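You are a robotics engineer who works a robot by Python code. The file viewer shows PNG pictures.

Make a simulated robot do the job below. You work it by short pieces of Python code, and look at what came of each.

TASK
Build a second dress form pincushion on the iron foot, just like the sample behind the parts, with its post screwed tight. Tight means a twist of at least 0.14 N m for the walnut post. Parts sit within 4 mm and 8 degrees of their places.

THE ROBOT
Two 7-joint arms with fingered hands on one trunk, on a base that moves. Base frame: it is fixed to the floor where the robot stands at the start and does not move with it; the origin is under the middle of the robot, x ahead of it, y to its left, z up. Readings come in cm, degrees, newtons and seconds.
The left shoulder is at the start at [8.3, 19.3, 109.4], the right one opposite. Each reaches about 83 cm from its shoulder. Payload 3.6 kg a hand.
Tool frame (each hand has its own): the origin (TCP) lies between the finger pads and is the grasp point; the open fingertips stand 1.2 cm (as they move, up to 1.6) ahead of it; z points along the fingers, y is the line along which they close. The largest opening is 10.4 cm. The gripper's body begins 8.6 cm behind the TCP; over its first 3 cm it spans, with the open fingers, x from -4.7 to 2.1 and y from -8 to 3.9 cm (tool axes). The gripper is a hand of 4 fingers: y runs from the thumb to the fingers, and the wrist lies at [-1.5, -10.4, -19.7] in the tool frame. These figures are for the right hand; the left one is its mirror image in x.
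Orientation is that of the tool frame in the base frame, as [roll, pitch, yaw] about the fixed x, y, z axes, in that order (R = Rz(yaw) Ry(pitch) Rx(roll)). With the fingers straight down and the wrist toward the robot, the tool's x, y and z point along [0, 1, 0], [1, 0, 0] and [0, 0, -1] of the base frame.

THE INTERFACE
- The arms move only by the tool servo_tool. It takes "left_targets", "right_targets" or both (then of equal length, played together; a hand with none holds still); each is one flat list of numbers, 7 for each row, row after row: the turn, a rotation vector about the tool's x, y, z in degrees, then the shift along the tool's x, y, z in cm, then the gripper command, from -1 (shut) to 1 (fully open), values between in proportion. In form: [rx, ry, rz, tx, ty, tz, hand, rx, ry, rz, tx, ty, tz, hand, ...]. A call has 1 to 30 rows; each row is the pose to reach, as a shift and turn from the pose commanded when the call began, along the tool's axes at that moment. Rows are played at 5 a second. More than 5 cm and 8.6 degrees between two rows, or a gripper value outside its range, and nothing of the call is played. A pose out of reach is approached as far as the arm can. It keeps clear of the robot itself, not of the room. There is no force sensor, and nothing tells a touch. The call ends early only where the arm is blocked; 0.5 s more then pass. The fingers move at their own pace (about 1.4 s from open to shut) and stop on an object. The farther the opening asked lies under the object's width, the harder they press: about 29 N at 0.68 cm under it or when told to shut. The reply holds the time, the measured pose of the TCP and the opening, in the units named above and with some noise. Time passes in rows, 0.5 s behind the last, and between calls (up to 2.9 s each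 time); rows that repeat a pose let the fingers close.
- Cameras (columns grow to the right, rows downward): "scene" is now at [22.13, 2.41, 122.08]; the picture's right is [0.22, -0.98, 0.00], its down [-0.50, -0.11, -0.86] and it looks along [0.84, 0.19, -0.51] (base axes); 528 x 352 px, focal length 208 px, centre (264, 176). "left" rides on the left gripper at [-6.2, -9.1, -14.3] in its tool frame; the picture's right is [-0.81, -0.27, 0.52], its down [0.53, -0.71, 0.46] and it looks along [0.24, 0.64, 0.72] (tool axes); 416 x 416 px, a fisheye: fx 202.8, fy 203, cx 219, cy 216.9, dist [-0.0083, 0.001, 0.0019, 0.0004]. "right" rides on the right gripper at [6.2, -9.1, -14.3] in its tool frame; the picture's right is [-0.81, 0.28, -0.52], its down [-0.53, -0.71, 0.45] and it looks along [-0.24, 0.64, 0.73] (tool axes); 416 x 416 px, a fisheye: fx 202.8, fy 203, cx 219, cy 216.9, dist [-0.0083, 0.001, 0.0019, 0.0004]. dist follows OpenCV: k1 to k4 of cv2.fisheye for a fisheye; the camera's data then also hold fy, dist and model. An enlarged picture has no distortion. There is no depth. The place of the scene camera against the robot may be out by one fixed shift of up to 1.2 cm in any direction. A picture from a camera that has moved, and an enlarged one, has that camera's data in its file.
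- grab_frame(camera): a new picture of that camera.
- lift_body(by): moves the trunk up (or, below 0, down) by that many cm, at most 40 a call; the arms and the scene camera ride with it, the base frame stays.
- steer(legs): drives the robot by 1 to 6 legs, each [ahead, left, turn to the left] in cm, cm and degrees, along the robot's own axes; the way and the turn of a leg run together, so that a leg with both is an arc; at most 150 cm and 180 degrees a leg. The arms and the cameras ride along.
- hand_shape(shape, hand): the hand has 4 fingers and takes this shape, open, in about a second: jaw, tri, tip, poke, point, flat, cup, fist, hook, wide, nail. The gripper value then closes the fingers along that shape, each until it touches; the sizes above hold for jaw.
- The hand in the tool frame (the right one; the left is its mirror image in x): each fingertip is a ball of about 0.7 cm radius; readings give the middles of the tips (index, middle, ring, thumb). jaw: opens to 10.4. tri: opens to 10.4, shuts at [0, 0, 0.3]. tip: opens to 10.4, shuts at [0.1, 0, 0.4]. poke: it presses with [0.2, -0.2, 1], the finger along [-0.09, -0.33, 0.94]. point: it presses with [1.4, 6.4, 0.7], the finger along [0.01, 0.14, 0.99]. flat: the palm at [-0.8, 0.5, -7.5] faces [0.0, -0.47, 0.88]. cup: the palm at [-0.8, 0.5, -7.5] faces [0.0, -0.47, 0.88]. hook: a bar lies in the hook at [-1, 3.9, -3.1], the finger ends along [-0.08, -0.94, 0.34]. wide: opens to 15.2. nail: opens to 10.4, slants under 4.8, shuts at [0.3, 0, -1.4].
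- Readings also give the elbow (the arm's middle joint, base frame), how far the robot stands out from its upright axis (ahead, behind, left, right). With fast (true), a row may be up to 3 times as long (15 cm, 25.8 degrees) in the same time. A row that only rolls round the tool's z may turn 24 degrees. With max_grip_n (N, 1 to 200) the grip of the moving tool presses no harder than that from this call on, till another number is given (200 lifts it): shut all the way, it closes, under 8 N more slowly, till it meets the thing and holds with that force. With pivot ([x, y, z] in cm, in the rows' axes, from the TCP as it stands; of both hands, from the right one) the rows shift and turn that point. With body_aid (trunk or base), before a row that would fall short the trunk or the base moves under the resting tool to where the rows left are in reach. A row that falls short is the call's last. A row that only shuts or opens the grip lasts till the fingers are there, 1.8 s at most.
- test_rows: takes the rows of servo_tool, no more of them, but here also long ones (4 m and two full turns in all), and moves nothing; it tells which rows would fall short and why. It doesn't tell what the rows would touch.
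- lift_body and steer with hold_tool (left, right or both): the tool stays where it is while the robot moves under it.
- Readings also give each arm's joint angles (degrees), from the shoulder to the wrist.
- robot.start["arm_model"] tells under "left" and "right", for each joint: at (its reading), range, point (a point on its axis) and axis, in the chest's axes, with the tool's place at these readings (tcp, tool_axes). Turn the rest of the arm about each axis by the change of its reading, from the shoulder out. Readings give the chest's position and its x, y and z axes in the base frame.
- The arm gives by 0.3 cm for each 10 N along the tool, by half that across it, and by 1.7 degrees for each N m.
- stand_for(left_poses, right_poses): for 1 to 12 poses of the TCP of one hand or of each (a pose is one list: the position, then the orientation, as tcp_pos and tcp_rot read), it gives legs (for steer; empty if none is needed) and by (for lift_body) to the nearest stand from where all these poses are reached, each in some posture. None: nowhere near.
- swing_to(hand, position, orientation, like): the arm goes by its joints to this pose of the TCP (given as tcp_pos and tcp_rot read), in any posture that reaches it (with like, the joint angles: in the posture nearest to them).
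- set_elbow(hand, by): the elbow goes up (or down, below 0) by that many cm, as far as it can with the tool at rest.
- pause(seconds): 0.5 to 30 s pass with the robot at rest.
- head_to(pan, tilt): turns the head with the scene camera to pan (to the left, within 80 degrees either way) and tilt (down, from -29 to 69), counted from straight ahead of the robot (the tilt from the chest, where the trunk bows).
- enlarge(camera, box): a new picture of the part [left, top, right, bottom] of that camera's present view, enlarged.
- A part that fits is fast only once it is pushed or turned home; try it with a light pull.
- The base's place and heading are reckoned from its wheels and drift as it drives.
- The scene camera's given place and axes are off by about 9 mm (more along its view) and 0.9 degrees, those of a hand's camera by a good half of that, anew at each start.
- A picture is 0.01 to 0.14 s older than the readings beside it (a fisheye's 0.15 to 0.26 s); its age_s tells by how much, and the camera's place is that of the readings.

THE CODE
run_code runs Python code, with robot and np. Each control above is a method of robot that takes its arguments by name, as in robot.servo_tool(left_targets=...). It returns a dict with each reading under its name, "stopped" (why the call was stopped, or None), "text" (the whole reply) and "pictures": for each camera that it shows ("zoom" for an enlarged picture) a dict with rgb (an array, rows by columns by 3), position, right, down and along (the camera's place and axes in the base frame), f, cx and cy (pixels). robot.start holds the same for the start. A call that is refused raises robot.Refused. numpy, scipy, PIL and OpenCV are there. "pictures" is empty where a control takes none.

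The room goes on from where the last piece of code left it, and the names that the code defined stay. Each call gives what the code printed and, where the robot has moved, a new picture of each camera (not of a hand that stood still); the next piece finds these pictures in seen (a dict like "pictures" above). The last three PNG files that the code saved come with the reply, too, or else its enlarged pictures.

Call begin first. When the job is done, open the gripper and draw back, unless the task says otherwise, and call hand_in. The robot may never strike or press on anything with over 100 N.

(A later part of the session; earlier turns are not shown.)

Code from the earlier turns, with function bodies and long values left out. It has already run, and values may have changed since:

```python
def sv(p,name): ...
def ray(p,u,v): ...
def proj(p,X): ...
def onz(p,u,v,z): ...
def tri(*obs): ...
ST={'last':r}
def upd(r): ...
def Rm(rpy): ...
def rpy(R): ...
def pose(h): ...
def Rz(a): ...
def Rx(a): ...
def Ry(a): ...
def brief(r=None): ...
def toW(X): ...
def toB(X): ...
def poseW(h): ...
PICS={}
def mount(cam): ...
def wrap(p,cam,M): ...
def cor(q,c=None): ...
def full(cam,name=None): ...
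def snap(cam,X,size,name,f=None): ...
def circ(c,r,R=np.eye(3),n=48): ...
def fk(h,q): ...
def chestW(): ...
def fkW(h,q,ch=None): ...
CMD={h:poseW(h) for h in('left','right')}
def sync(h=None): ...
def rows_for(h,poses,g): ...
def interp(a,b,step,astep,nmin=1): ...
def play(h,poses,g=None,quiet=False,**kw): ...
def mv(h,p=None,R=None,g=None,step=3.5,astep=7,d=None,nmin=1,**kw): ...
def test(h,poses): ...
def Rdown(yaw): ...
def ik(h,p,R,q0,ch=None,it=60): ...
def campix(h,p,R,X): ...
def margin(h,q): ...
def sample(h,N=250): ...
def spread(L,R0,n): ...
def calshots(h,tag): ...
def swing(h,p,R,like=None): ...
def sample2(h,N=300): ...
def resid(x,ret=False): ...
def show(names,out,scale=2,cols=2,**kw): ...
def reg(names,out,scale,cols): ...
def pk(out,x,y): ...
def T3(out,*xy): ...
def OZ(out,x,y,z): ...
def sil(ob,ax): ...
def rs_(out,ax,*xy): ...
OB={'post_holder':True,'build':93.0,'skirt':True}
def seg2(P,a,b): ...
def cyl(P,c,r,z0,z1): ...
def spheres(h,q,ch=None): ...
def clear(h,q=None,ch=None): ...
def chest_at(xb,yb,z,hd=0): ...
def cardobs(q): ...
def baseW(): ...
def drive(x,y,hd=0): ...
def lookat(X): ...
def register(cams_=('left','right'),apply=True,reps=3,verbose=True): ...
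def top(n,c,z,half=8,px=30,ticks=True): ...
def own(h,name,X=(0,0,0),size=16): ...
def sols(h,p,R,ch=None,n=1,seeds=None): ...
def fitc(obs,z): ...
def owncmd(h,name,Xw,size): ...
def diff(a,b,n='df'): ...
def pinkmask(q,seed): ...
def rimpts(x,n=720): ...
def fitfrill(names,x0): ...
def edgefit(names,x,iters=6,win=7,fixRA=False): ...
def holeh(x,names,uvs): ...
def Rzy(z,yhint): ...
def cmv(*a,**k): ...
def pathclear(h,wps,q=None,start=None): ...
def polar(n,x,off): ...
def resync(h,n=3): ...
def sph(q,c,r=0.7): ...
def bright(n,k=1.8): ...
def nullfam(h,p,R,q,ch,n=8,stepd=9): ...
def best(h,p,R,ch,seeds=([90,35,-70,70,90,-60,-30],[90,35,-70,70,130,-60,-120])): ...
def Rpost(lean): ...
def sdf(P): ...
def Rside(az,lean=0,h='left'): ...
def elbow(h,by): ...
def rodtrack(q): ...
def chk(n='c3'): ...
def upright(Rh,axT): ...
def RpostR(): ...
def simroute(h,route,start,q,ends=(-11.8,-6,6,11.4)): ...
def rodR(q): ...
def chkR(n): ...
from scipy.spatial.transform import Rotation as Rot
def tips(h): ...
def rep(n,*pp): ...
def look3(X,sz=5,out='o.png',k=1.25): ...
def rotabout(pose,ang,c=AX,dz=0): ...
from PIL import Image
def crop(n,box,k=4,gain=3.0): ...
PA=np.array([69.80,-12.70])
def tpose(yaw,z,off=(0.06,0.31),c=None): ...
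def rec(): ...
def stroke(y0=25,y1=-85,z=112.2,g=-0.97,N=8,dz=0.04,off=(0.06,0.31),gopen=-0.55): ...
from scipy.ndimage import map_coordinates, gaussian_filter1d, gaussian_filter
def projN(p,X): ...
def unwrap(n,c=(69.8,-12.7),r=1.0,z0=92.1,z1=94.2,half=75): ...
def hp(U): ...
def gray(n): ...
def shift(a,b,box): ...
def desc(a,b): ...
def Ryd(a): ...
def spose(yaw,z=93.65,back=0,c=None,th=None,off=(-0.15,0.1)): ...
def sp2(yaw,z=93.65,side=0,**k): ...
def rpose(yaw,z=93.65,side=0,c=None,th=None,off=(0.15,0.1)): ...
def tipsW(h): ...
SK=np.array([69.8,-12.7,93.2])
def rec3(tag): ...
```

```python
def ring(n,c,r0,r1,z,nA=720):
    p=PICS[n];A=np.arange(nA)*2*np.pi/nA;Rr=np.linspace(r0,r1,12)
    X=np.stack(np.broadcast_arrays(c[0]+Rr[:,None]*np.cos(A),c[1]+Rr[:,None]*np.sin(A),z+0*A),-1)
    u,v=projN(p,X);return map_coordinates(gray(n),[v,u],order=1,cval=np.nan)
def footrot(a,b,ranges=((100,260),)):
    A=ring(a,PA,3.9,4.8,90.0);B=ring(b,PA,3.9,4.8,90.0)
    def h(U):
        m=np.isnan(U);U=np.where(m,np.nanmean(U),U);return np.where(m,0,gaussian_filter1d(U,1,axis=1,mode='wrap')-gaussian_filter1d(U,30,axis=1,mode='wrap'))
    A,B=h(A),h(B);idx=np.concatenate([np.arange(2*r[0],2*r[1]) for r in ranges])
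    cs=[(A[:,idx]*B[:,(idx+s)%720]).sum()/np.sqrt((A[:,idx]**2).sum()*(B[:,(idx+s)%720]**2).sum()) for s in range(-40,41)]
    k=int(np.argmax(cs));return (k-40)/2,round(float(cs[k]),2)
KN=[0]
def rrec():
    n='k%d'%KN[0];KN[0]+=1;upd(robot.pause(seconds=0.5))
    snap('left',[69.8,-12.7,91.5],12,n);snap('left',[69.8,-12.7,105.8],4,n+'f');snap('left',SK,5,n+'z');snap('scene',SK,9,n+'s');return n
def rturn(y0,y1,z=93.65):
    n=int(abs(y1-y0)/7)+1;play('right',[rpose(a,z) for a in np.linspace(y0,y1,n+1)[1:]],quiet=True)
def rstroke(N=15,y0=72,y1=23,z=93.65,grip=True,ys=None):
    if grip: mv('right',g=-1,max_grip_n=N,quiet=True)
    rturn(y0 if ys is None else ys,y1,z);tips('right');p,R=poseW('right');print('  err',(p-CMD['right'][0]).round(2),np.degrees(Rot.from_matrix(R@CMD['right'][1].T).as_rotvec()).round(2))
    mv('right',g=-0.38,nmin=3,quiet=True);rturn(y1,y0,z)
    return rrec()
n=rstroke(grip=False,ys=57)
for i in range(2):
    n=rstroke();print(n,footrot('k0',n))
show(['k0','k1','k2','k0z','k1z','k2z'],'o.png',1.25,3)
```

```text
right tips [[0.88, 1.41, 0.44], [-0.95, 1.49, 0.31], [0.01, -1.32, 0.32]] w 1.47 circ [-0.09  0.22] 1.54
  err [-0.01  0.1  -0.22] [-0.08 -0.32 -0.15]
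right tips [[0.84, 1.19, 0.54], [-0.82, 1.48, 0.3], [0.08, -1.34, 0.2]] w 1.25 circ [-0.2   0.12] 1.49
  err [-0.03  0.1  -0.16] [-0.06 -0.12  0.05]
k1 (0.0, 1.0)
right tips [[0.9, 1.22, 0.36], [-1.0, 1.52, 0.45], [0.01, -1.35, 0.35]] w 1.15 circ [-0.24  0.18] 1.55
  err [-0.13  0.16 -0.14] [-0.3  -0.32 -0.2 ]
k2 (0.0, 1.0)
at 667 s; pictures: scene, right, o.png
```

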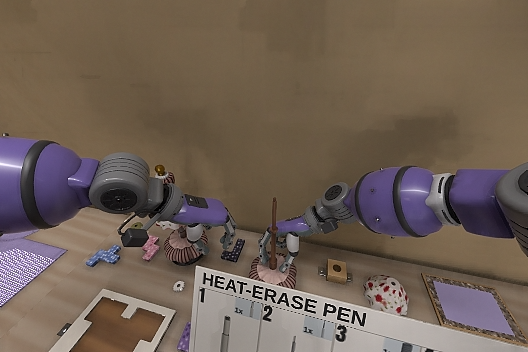

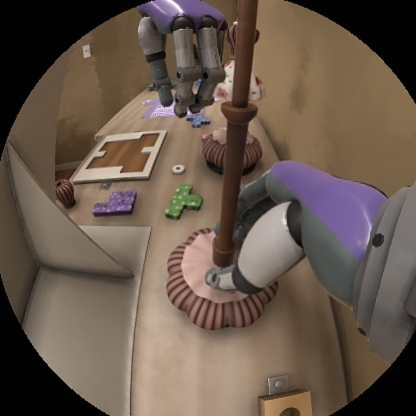

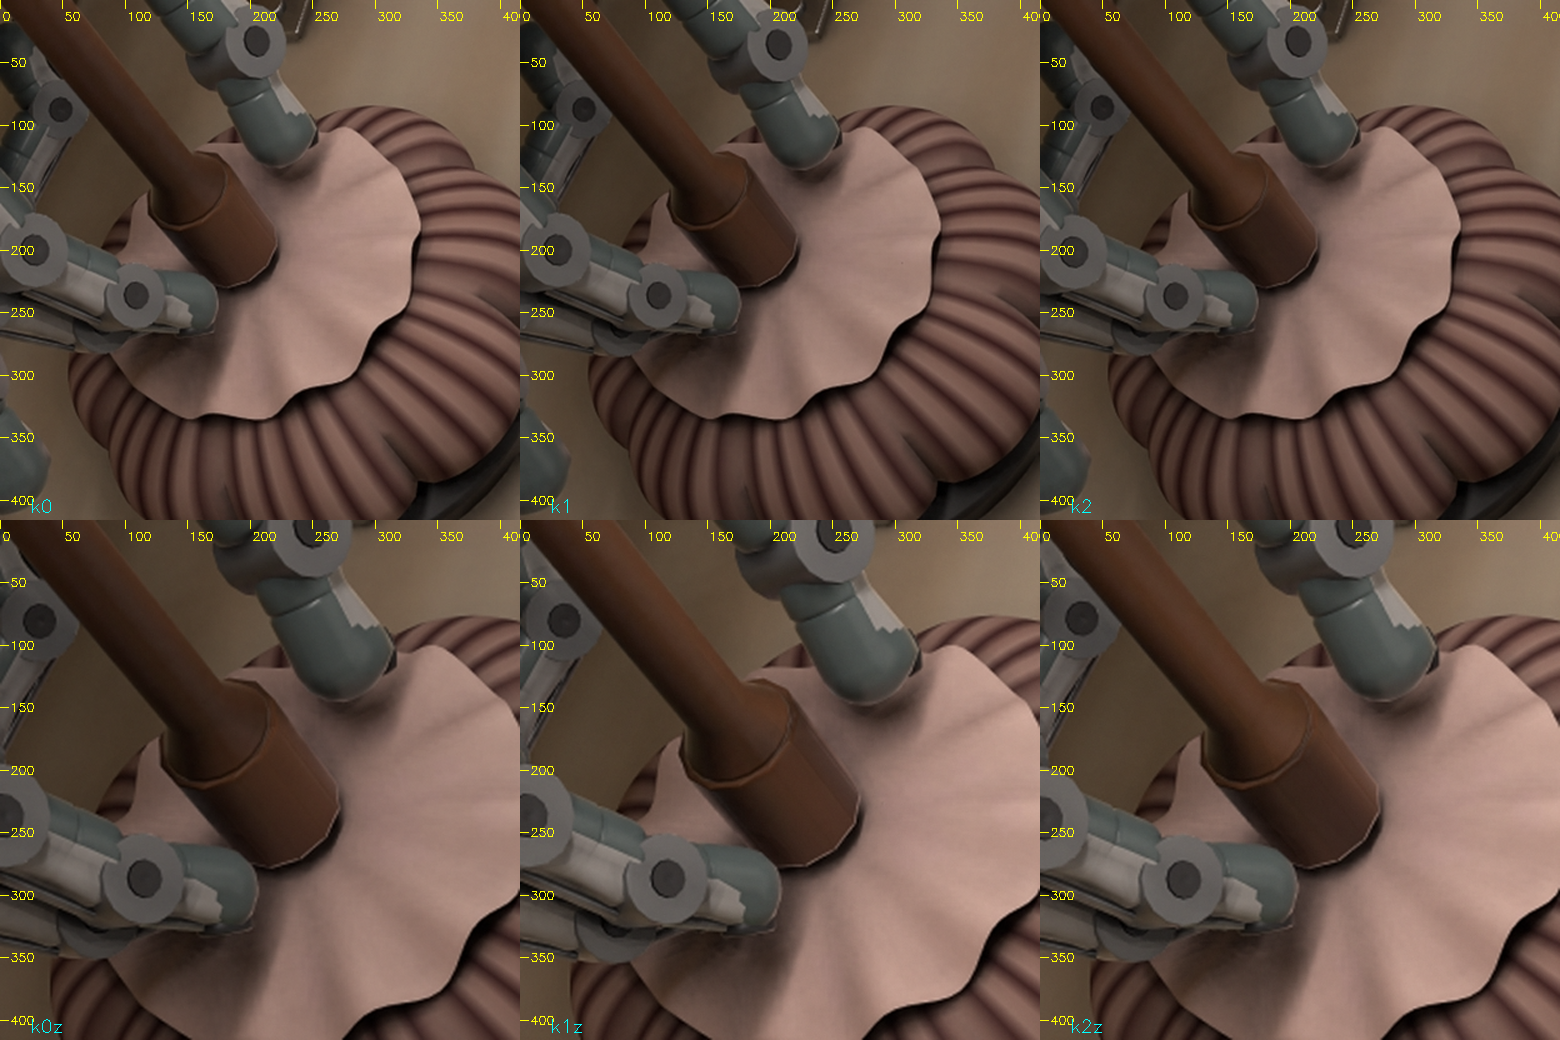

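```python
for n in ('k1','k2'):
    s1=shift('k0z',n+'z',(125,120,230,225));s2=shift('k0z',n+'z',(290,280,395,400))
    print(n,s1,s2,'along mm',(s1[0]-s2[0])@[0.62,0.78])
print([(PICS[n]['f'],PICS[n]['cx'],np.round(PICS[n]['along'],4)) for n in ('k0f','k1f','k2f')])
show(['k0f','k1f','k2f'],'o.png',1.25,3,marks=[[69.8,-12.7,z] for z in (105.8,106.2)])
```

```text
k1 (array([0.19, 0.24]), 0.8484753370285034) (array([-0.11, -0.1 ]), 0.9982700347900391) along mm 0.45428627714514735
k2 (array([0.29, 0.2 ]), 0.9264630079269409) (array([-0.61,  0.06]), 0.9847702980041504) along mm 0.6723533304035664
[(1551.9, 345.6, array([ 0.61, -0.32, -0.72])), (1551.9, 345.6, array([ 0.61, -0.32, -0.72])), (1551.9, 345.6, array([ 0.61, -0.32, -0.72]))]
at 667 s; pictures: o.png
```

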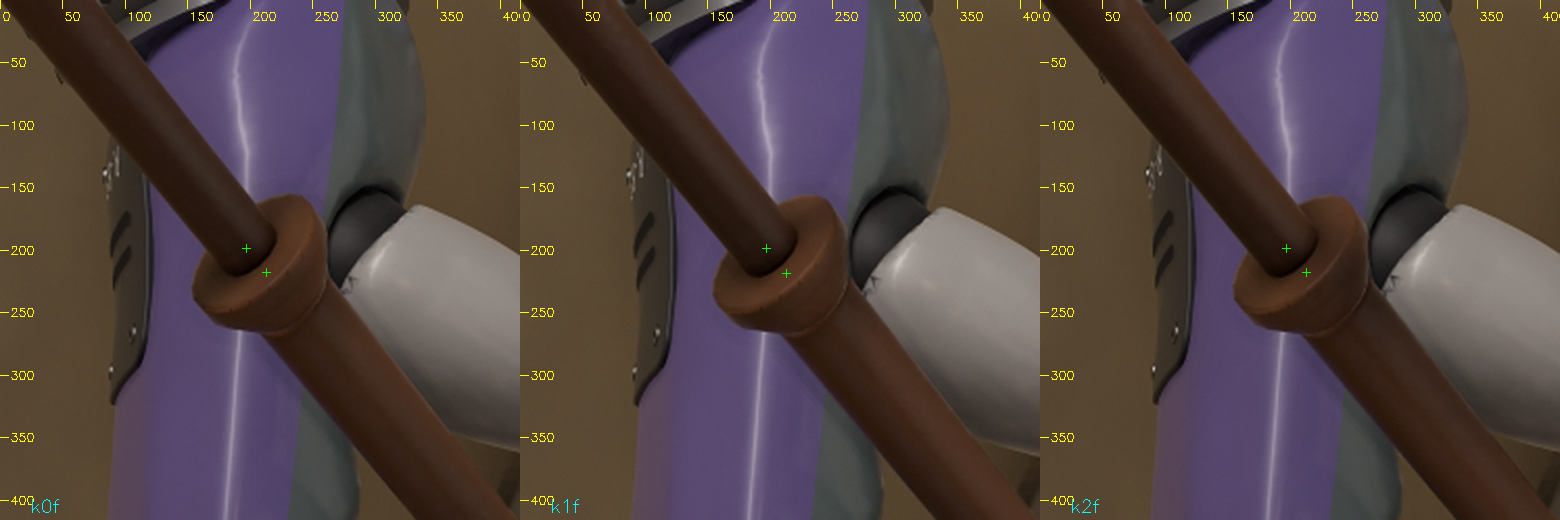

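```python
def fshift(a,b):
    s,q=shift(a+'f',b+'f',(150,150,270,275));return float(s@[0.64,0.77])/62*10,float(s@[-0.77,0.64])/62*10,q
tot=0
for a,b in (('k0','k1'),('k1','k2')): d=fshift(a,b);tot+=d[0];print(np.round(d,2),round(tot,2))
def runs(k,**kw):
    global tot
    for i in range(k):
        a='k%d'%(KN[0]-1);n=rstroke(**kw);d=fshift(a,n);tot+=d[0];fr=footrot(a,n)
        print(n,'down mm %.2f side %.2f q %.2f tot %.2f'%(d[0],d[1],d[2],tot),'foot',fr)
        if abs(fr[0])>=1 or fr[1]<0.8: break
    return n
n=runs(6)
show([n,n+'z',n+'s'],'o.png',1.25,3)
```

```text
[ 0.23 -0.07  0.91] 0.23
[0.01 0.03 0.92] 0.24
right tips [[0.95, 1.36, 0.39], [-0.95, 1.51, 0.42], [0.01, -1.32, 0.23]] w 1.48 circ [-0.1   0.22] 1.55
  err [-0.06  0.02 -0.05] [-0.25  0.08 -0.2 ]
k3 down mm 0.29 side -0.10 q 0.90 tot 0.53 foot (0.0, 1.0)
right tips [[0.88, 1.05, 0.42], [-0.86, 1.57, 0.44], [0.05, -1.26, 0.16]] w 1.17 circ [-0.33  0.18] 1.49
  err [-0.19  0.19 -0.16] [-0.17 -0.36  0.15]
k4 down mm 0.08 side -0.13 q 0.91 tot 0.61 foot (0.5, 0.97)
right tips [[0.86, 1.09, 0.43], [-0.84, 1.68, 0.22], [0.12, -1.15, 0.22]] w 1.45 circ [-0.38  0.26] 1.49
  err [-0.06  0.09 -0.22] [-0.17 -0.36  0.05]
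k5 down mm -0.09 side -0.15 q 0.87 tot 0.52 foot (0.5, 0.97)
right tips [[0.87, 1.18, 0.4], [-1.05, 1.53, 0.44], [0.08, -1.35, 0.32]] w 1.21 circ [-0.31  0.16] 1.56
  err [-0.05  0.14 -0.16] [ 0.07 -0.16 -0.1 ]
k6 down mm 0.37 side -0.02 q 0.95 tot 0.89 foot (0.0, 0.99)
right tips [[0.91, 1.27, 0.32], [-1.0, 1.54, 0.4], [0.03, -1.34, 0.19]] w 1.44 circ [-0.22  0.2 ] 1.56
  err [ 0.01  0.29 -0.09] [-0.15 -0.16  0.15]
k7 down mm 0.11 side -0.10 q 0.96 tot 1.00 foot (0.0, 0.98)
right tips [[0.74, 1.18, 0.45], [-0.86, 1.59, 0.34], [0.0, -1.27, 0.16]] w 1.57 circ [-0.37  0.18] 1.49
  err [-0.11  0.22 -0.18] [ 0.01 -0.28  0.05]
k8 down mm 0.03 side -0.21 q 0.93 tot 1.03 foot (0.0, 0.98)
at 714 s; pictures: scene, o.png
```

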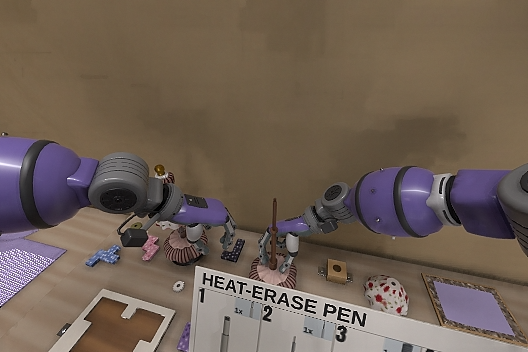

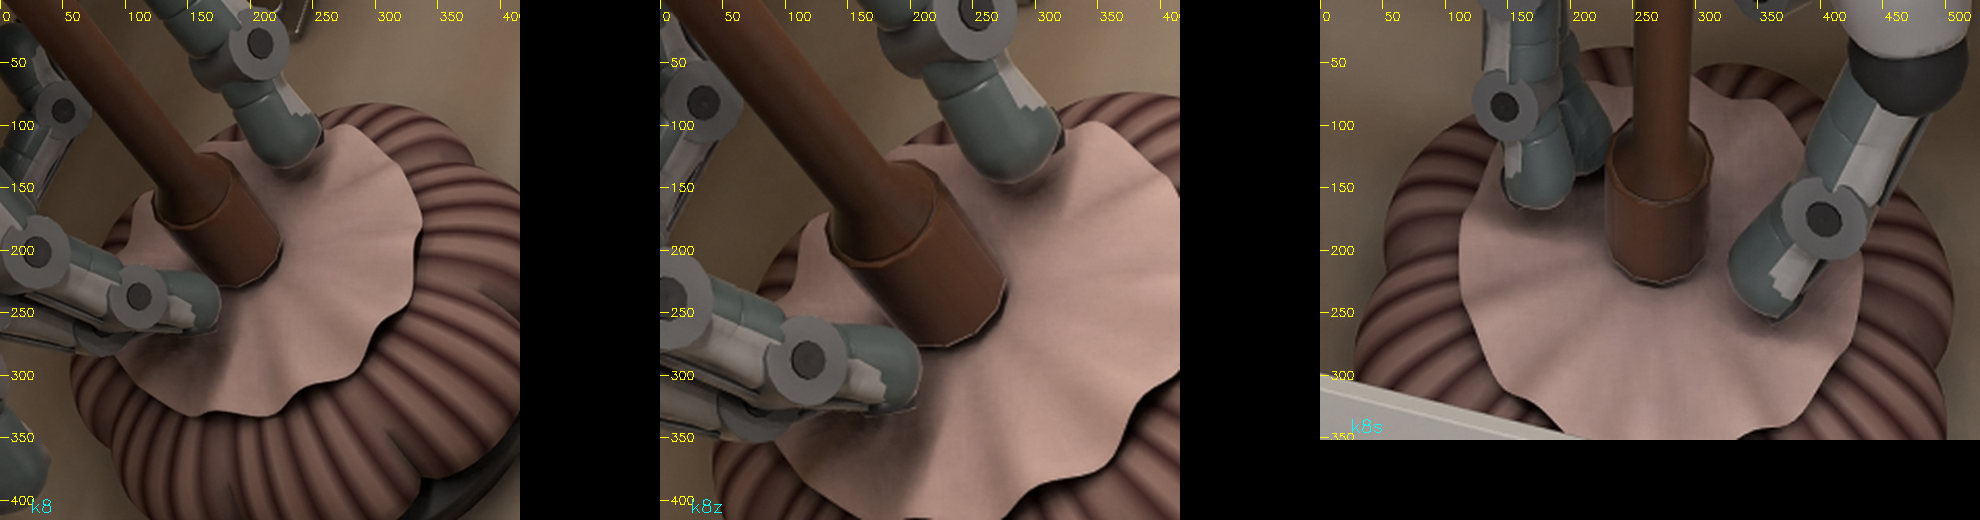

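```python
n=runs(7)
show([n,n+'z',n+'s'],'o.png',1.25,3)
```

```text
right tips [[0.89, 1.24, 0.44], [-0.9, 1.51, 0.42], [0.07, -1.3, 0.35]] w 1.36 circ [-0.18  0.18] 1.51
  err [-0.17  0.12 -0.06] [ 0.07 -0.16  0.1 ]
k9 down mm 0.16 side -0.14 q 0.89 tot 1.19 foot (0.0, 0.98)
right tips [[0.94, 1.29, 0.39], [-0.79, 1.44, 0.37], [0.04, -1.41, 0.34]] w 1.37 circ [-0.03  0.11] 1.53
  err [-0.09  0.03 -0.2 ] [ 0.03 -0.08 -0.15]
k10 down mm 0.12 side 0.27 q 0.94 tot 1.31 foot (0.0, 0.98)
right tips [[0.83, 1.18, 0.4], [-0.86, 1.57, 0.3], [-0.03, -1.44, 0.23]] w 1.45 circ [-0.31  0.1 ] 1.57
  err [-0.04  0.07 -0.07] [ 0.07 -0.16  0.2 ]
k11 down mm 0.16 side -0.22 q 0.94 tot 1.47 foot (0.0, 0.99)
right tips [[0.83, 1.14, 0.42], [-0.91, 1.36, 0.36], [0.03, -1.46, 0.16]] w 1.33 circ [-0.19  0.03] 1.51
  err [ 0.04  0.05 -0.24] [ 0.03 -0.08  0.15]
k12 down mm 0.13 side -0.09 q 0.89 tot 1.60 foot (0.0, 0.98)
right tips [[0.94, 1.36, 0.4], [-0.79, 1.34, 0.37], [0.03, -1.45, 0.27]] w 1.45 circ [0.09 0.08] 1.53
  err [-0.08  0.13 -0.09] [ 0.23 -0.28 -0.1 ]
k13 down mm 0.09 side 0.07 q 0.94 tot 1.69 foot (0.0, 1.0)
right tips [[1.04, 1.08, 0.42], [-0.84, 1.38, 0.43], [-0.02, -1.35, 0.28]] w 1.2 circ [-0.08  0.12] 1.47
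  err [-0.11  0.15 -0.09] [-0.18 -0.08 -0.2 ]
k14 down mm 0.03 side -0.13 q 0.91 tot 1.72 foot (0.0, 0.99)
right tips [[0.94, 1.17, 0.35], [-0.83, 1.32, 0.33], [0.02, -1.45, 0.16]] w 1.34 circ [-0.05  0.04] 1.5
  err [-0.04  0.11 -0.21] [ 0.03 -0.08  0.15]
k15 down mm 0.15 side -0.74 q 0.89 tot 1.87 foot (1.5, 0.8)
at 769 s; pictures: scene, o.png
```

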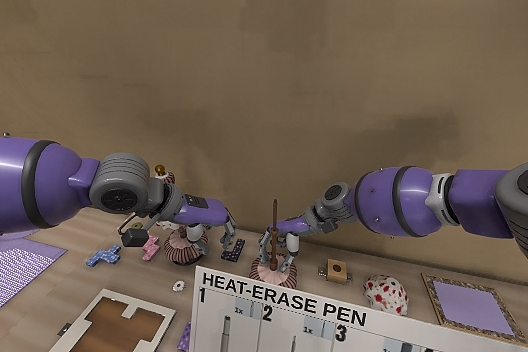

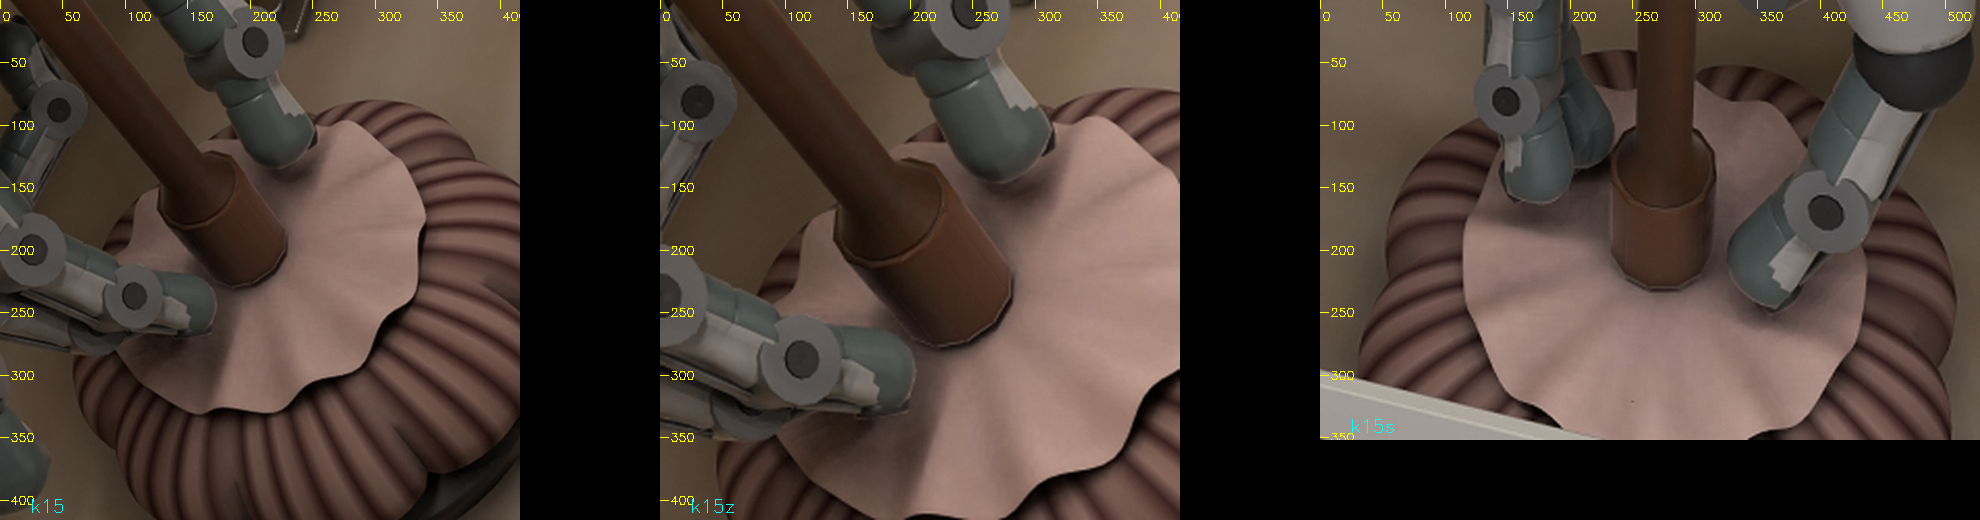

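```python
def runs(k,**kw):
    global tot
    for i in range(k):
        a='k%d'%(KN[0]-1);n=rstroke(**kw);d=fshift(a,n);tot+=d[0];fr=footrot(a,n)
        print(n,'down mm %.2f side %.2f q %.2f tot %.2f'%(d[0],d[1],d[2],tot),'foot',fr)
        if abs(fr[0])>=2 or fr[1]<0.7: break
    return n
n=runs(6)
show([n,n+'z',n+'s'],'o.png',1.25,3)
```

```text
right tips [[0.89, 1.19, 0.48], [-0.85, 1.29, 0.35], [-0.12, -1.49, 0.18]] w 1.37 circ [-0.05  0.01] 1.51
  err [-0.02  0.16 -0.14] [-0.08 -0.32 -0.05]
k16 down mm 0.25 side -0.12 q 0.95 tot 2.12 foot (0.0, 0.98)
right tips [[0.9, 1.24, 0.46], [-0.83, 1.26, 0.47], [0.01, -1.58, 0.33]] w 1.19 circ [ 0.02 -0.03] 1.55
  err [-0.04  0.04 -0.21] [-0.02 -0.2  -0.3 ]
k17 down mm 0.06 side -0.04 q 0.96 tot 2.18 foot (0.0, 0.99)
right tips [[0.96, 1.19, 0.45], [-0.97, 1.34, 0.46], [0.01, -1.56, 0.36]] w 1.24 circ [-0.1   0.02] 1.58
  err [-0.04  0.04 -0.  ] [-0.12 -0.24 -0.  ]
k18 down mm 0.14 side 0.13 q 0.97 tot 2.32 foot (0.0, 0.99)
right tips [[0.89, 1.24, 0.4], [-0.85, 1.34, 0.27], [0.02, -1.5, 0.15]] w 1.45 circ [-0.05  0.03] 1.53
  err [-0.05 -0.06 -0.12] [-0.02 -0.2  -0.3 ]
k19 down mm 0.22 side -0.05 q 0.97 tot 2.54 foot (0.0, 0.99)
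right tips [[0.94, 1.21, 0.34], [-0.8, 1.3, 0.36], [0.06, -1.61, 0.27]] w 1.4 circ [ 0.   -0.04] 1.57
  err [-0.04 -0.11 -0.06] [-0.03  0.08 -0.15]
k20 down mm 0.31 side -0.12 q 0.96 tot 2.85 foot (0.0, 0.99)
right tips [[0.94, 1.08, 0.39], [-0.92, 1.28, 0.39], [-0.02, -1.48, 0.25]] w 1.35 circ [-0.12  0.02] 1.5
  err [-0.01  0.05  0.06] [-0.33 -0.24 -0.35]
k21 down mm -0.14 side 0.19 q 0.95 tot 2.71 foot (0.0, 0.95)
at 815 s; pictures: scene, o.png
```

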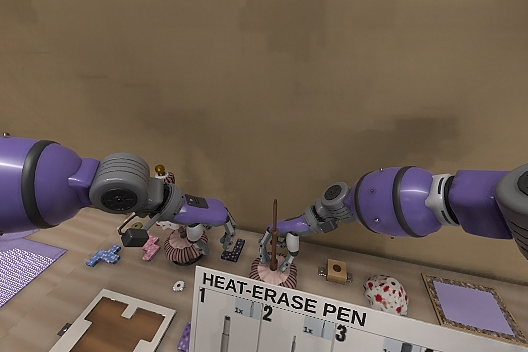

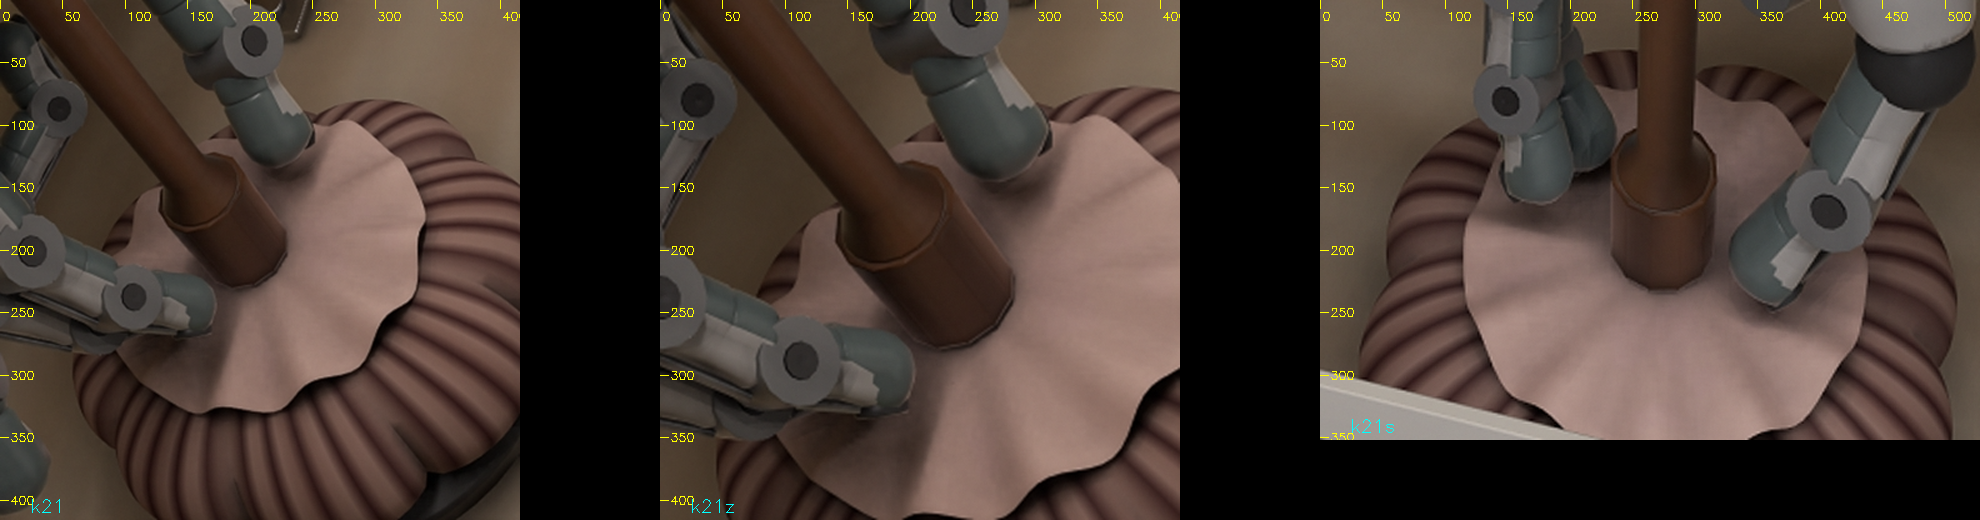

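```python
def rstroke2(N=15,ys=(72,60,48,36,24),z=93.6,lim=2.0):
    global tot
    a='k%d'%(KN[0]-1);stop=False
    mv('right',g=-1,max_grip_n=N,quiet=True)
    for i in range(1,len(ys)):
        rturn(ys[i-1],ys[i],z);snap('left',[69.8,-12.7,91.5],12,'tmp');fr=footrot(a,'tmp',((110,230),))
        p,R=poseW('right');print('   yaw',ys[i],'foot',fr,'rot err',np.degrees(Rot.from_matrix(R@CMD['right'][1].T).as_rotvec()).round(2),'w',ST['last']['right_gripper_width'])
        if abs(fr[0])>=lim or fr[1]<0.6: stop=True;break
    tips('right')
    mv('right',g=-0.38,nmin=3,quiet=True);rturn(ys[i],ys[0],z)
    n=rrec();d=fshift(a,n);tot+=d[0];print(n,'down mm %.2f side %.2f q %.2f tot %.2f'%(d[0],d[1],d[2],tot),'foot',footrot(a,n))
    return n,stop
for i in range(4):
    n,stop=rstroke2()
    if stop: break
show([n,n+'z',n+'s'],'o.png',1.25,3)
```

```text
yaw 60 foot (-0.5, 0.99) rot err [-0.05 -0.09  0.2 ] w 1.29
   yaw 48 foot (-0.5, 0.99) rot err [-0.   -0.13 -0.15] w 1.28
   yaw 36 foot (-0.5, 0.98) rot err [-0.21 -0.05 -0.15] w 1.28
   yaw 24 foot (0.5, 0.79) rot err [-0.4  -0.08  0.25] w 1.27
right tips [[0.8, 1.16, 0.37], [-0.93, 1.42, 0.38], [-0.07, -1.5, 0.27]] w 1.27 circ [-0.25  0.03] 1.54
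k22 down mm 0.28 side 0.09 q 0.96 tot 3.00 foot (0.0, 0.98)
   yaw 60 foot (-0.5, 0.94) rot err [-0.13 -0.04 -0.05] w 1.24
   yaw 48 foot (0.0, 0.95) rot err [-0.07 -0.34 -0.1 ] w 1.24
   yaw 36 foot (0.0, 0.99) rot err [-0.03 -0.13 -0.05] w 1.24
   yaw 24 foot (1.0, 0.79) rot err [-0.04 -0.4   0.1 ] w 1.24
right tips [[0.96, 1.23, 0.43], [-0.85, 1.26, 0.37], [-0.01, -1.51, 0.27]] w 1.24 circ [0.03 0.02] 1.53
k23 down mm -0.04 side -0.07 q 0.95 tot 2.96 foot (0.5, 0.98)
   yaw 60 foot (-0.5, 0.99) rot err [-0.02  0.13  0.05] w 1.23
   yaw 48 foot (-0.5, 0.98) rot err [0.07 0.07 0.1 ] w 1.22
   yaw 36 foot (-0.5, 0.98) rot err [ 0.15 -0.21  0.05] w 1.22
   yaw 24 foot (0.5, 0.88) rot err [-0.09 -0.04  0.1 ] w 1.14
right tips [[0.86, 1.06, 0.32], [-0.84, 1.36, 0.48], [-0.13, -1.6, 0.33]] w 1.14 circ [-0.21 -0.05] 1.55
k24 down mm 0.57 side 0.03 q 0.95 tot 3.53 foot (-0.5, 0.98)
   yaw 60 foot (-0.5, 0.97) rot err [-0.2  0.   0.1] w 1.24
   yaw 48 foot (0.5, 0.98) rot err [-0.   -0.13 -0.15] w 1.23
   yaw 36 foot (0.0, 0.99) rot err [-0.05  0.07 -0.25] w 1.2
   yaw 24 foot (1.0, 0.9) rot err [ 0.02 -0.28  0.15] w 1.19
right tips [[0.87, 1.03, 0.36], [-0.95, 1.37, 0.4], [0.04, -1.41, 0.31]] w 1.19 circ [-0.25  0.05] 1.49
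k25 down mm -0.10 side -0.08 q 0.97 tot 3.43 foot (0.0, 0.99)
at 850 s; pictures: scene, o.png
```

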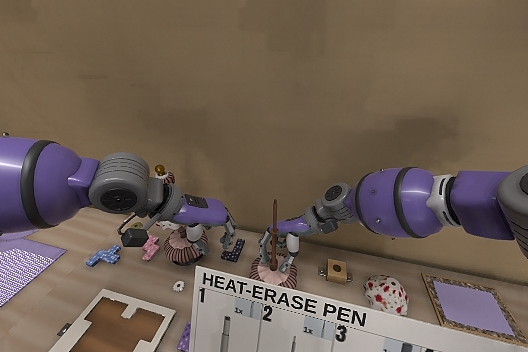

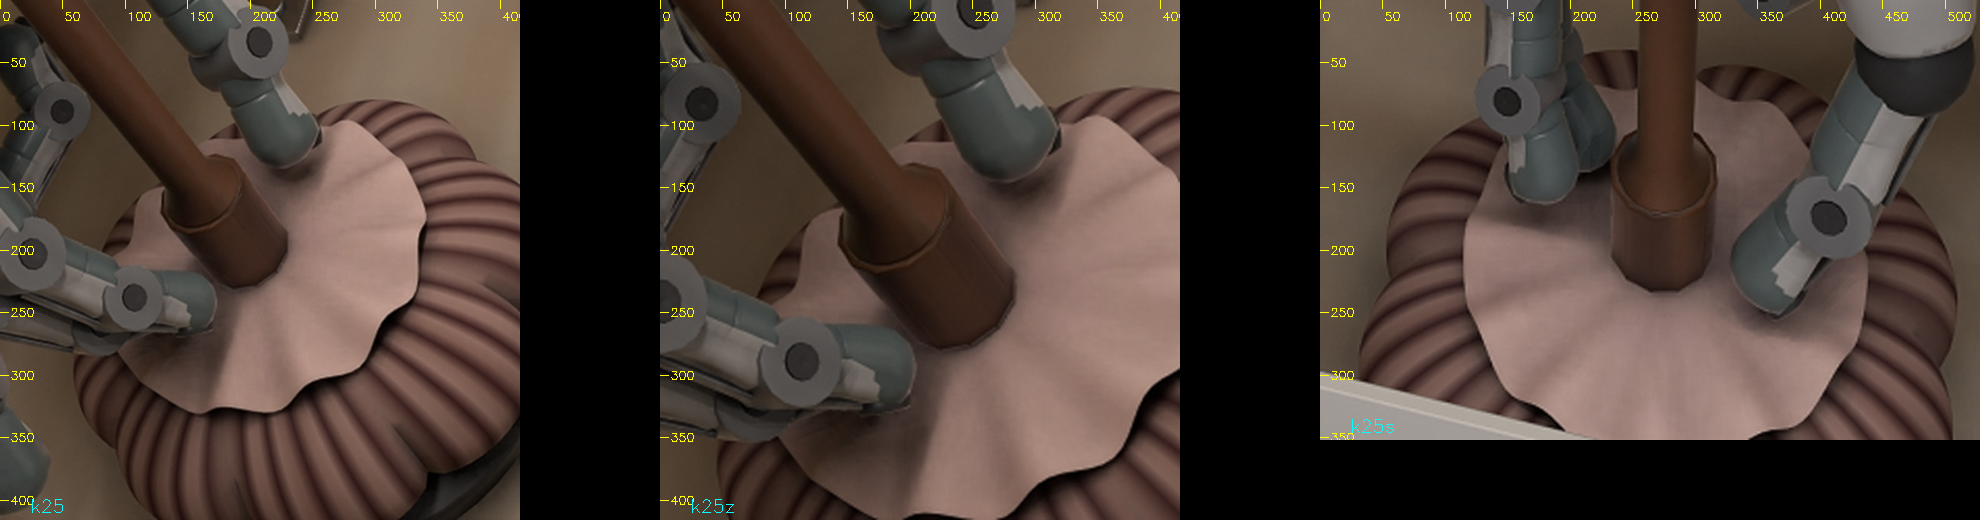

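```python
for i in range(4):
    n,stop=rstroke2()
    if stop: break
show([n,n+'z',n+'s'],'o.png',1.25,3)
```

```text
yaw 60 foot (-0.5, 0.99) rot err [-0.02 -0.22 -0.05] w 1.37
   yaw 48 foot (0.0, 0.97) rot err [-0.13 -0.15  0.1 ] w 1.33
   yaw 36 foot (0.0, 0.97) rot err [-0.09 -0.39  0.05] w 1.44
   yaw 24 foot (0.0, 0.88) rot err [-0.39 -0.36 -0.1 ] w 1.45
right tips [[0.83, 1.19, 0.39], [-1.04, 1.43, 0.3], [0.14, -1.52, 0.23]] w 1.45 circ [-0.27  0.03] 1.6
k26 down mm 0.02 side 0.15 q 0.96 tot 3.45 foot (0.0, 0.98)
   yaw 60 foot (-0.5, 0.99) rot err [-0.25 -0.09  0.1 ] w 1.56
   yaw 48 foot (-0.5, 0.98) rot err [-0.2  -0.36  0.05] w 1.42
   yaw 36 foot (0.0, 0.98) rot err [-0.12 -0.52  0.3 ] w 1.36
   yaw 24 foot (0.0, 0.98) rot err [-0.15 -0.16  0.15] w 1.35
right tips [[0.88, 1.28, 0.42], [-0.94, 1.28, 0.25], [-0.02, -1.55, 0.3]] w 1.35 circ [-0.03  0.01] 1.56
k27 down mm 0.26 side -0.18 q 0.96 tot 3.72 foot (0.0, 0.98)
   yaw 60 foot (0.0, 1.0) rot err [-0.3  -0.17  0.3 ] w 1.17
   yaw 48 foot (0.0, 0.97) rot err [-0.2  -0.36 -0.05] w 1.19
   yaw 36 foot (0.0, 0.97) rot err [-0.14 -0.32  0.2 ] w 1.18
   yaw 24 foot (0.5, 0.97) rot err [-0.27 -0.12 -0.  ] w 1.18
right tips [[0.84, 1.14, 0.51], [-0.9, 1.29, 0.37], [-0.03, -1.52, 0.25]] w 1.18 circ [-0.14 -0.01] 1.51
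k28 down mm 0.14 side -0.05 q 0.93 tot 3.85 foot (0.0, 1.0)
   yaw 60 foot (0.0, 0.95) rot err [-0.2  -0.35 -0.  ] w 1.39
   yaw 48 foot (0.0, 0.97) rot err [-0.07 -0.21  0.05] w 1.39
   yaw 36 foot (0.0, 0.98) rot err [-0.08 -0.06 -0.  ] w 1.36
   yaw 24 foot (0.0, 0.97) rot err [-0.15 -0.16  0.15] w 1.32
right tips [[0.89, 1.23, 0.43], [-0.94, 1.28, 0.36], [-0.02, -1.57, 0.31]] w 1.32 circ [-0.06 -0.01] 1.56
k29 down mm -0.06 side 0.19 q 0.96 tot 3.79 foot (0.0, 0.97)
at 884 s; pictures: scene, o.png
```

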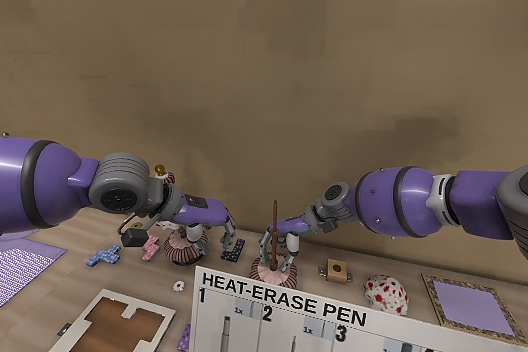

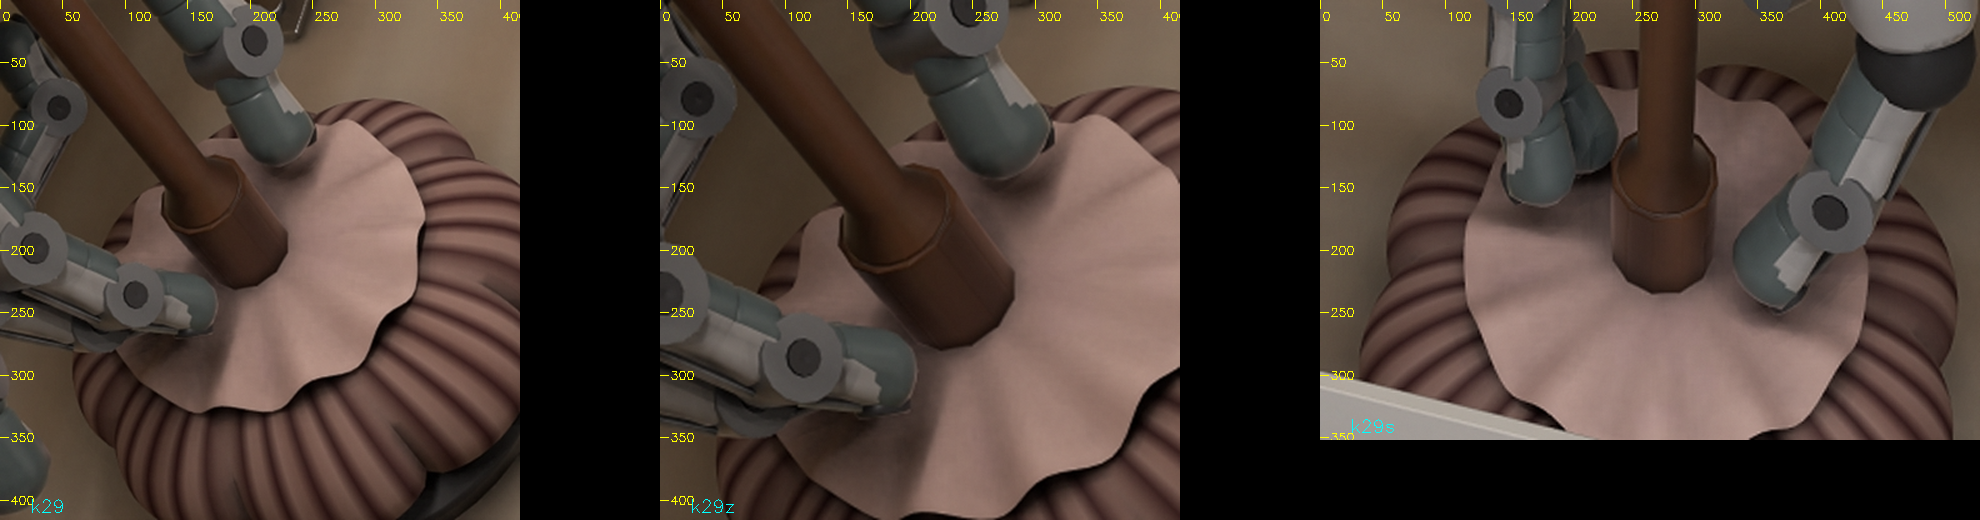

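```python
rows=[]
for k0 in (18,22,26):
    rows.append(np.hstack([crop('k%ds'%k,(220,90,330,250),4,2.0) for k in range(k0,k0+4)]))
Image.fromarray(np.vstack(rows)).save('c.png')
for k in range(20,30): print(k,np.round(fshift('k19','k%d'%k),2))
```

```text
20 [ 0.31 -0.12  0.96]
21 [0.16 0.09 0.94]
22 [0.45 0.17 0.94]
23 [0.42 0.07 0.94]
24 [1.   0.09 0.91]
25 [ 0.89 -0.01  0.95]
26 [0.9  0.16 0.95]
27 [ 1.17 -0.02  0.94]
28 [ 1.31 -0.08  0.84]
29 [1.26 0.1  0.81]
at 884 s; pictures: c.png
```

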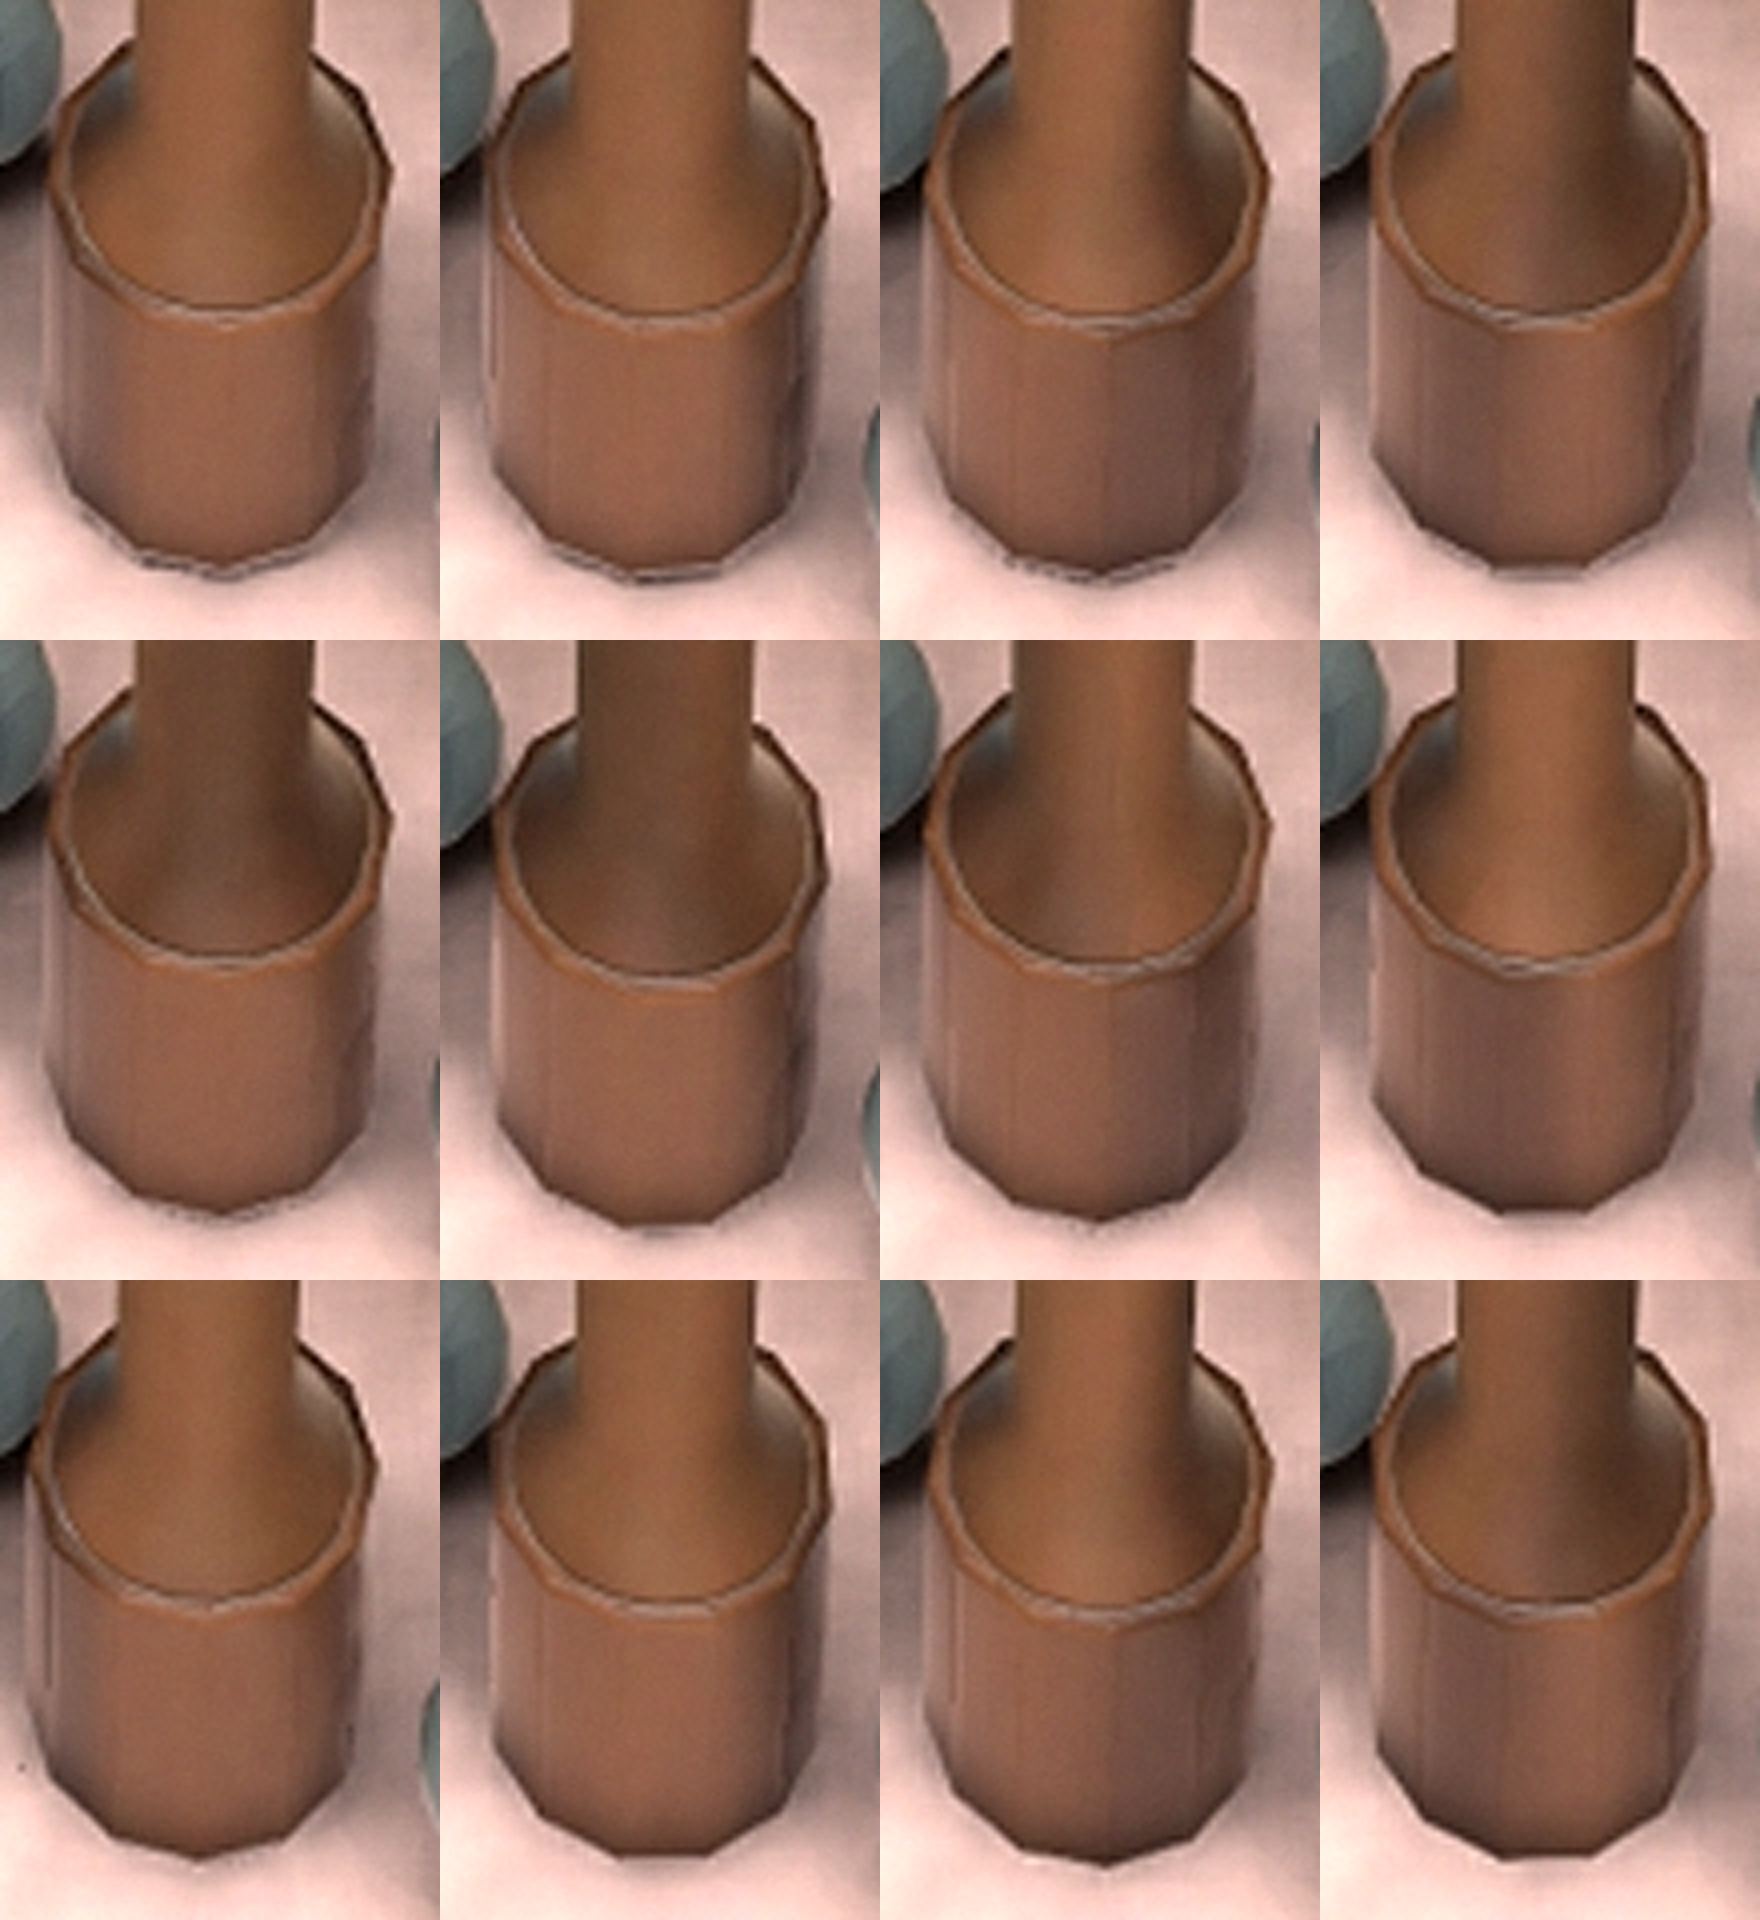

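```python
for i in range(4):
    n,stop=rstroke2()
    if stop: break
k=KN[0]-1
Image.fromarray(np.hstack([crop('k%ds'%k_,(220,90,330,250),3,2.0) for k_ in range(k-4,k+1)])).save('c.png')
show([n,n+'z',n+'s'],'o.png',1.25,3)
```

```text
yaw 60 foot (-0.5, 0.98) rot err [-0.2  0.   0.1] w 1.49
   yaw 48 foot (-0.5, 0.98) rot err [-0.27 -0.16 -0.15] w 1.34
   yaw 36 foot (-0.5, 0.99) rot err [-0.32 -0.24  0.2 ] w 1.34
   yaw 24 foot (0.0, 0.98) rot err [-0.33 -0.24  0.25] w 1.34
right tips [[0.81, 1.13, 0.42], [-0.78, 1.38, 0.4], [-0.09, -1.58, 0.16]] w 1.34 circ [-0.19 -0.04] 1.54
k30 down mm 0.16 side 0.06 q 0.90 tot 3.95 foot (-0.5, 0.99)
   yaw 60 foot (0.0, 0.98) rot err [ 0.03 -0.13  0.15] w 1.18
   yaw 48 foot (0.0, 0.98) rot err [-0.07 -0.34  0.2 ] w 1.25
   yaw 36 foot (0.0, 1.0) rot err [-0.13  0.01  0.15] w 1.24
   yaw 24 foot (0.5, 0.84) rot err [-0.24 -0.2   0.25] w 1.26
right tips [[0.92, 1.23, 0.37], [-0.96, 1.45, 0.41], [-0.26, -1.4, 0.2]] w 1.26 circ [-0.16  0.14] 1.54
k31 down mm 0.08 side 0.03 q 0.91 tot 4.03 foot (0.0, 1.0)
   yaw 60 foot (0.0, 0.99) rot err [-0.25 -0.09  0.2 ] w 1.31
   yaw 48 foot (-0.5, 0.94) rot err [-0.14 -0.28  0.15] w 1.3
   yaw 36 foot (6.0, 0.69) rot err [-0.22 -0.38  0.1 ] w 1.24
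right tips [[0.95, 1.22, 0.39], [-0.83, 1.49, 0.28], [-0.32, -1.23, 0.23]] w 1.24 circ [-0.11  0.22] 1.46
k32 down mm -0.69 side 1.27 q 0.97 tot 3.35 foot (5.5, 0.65)
at 909 s; pictures: scene, c.png, o.png
```

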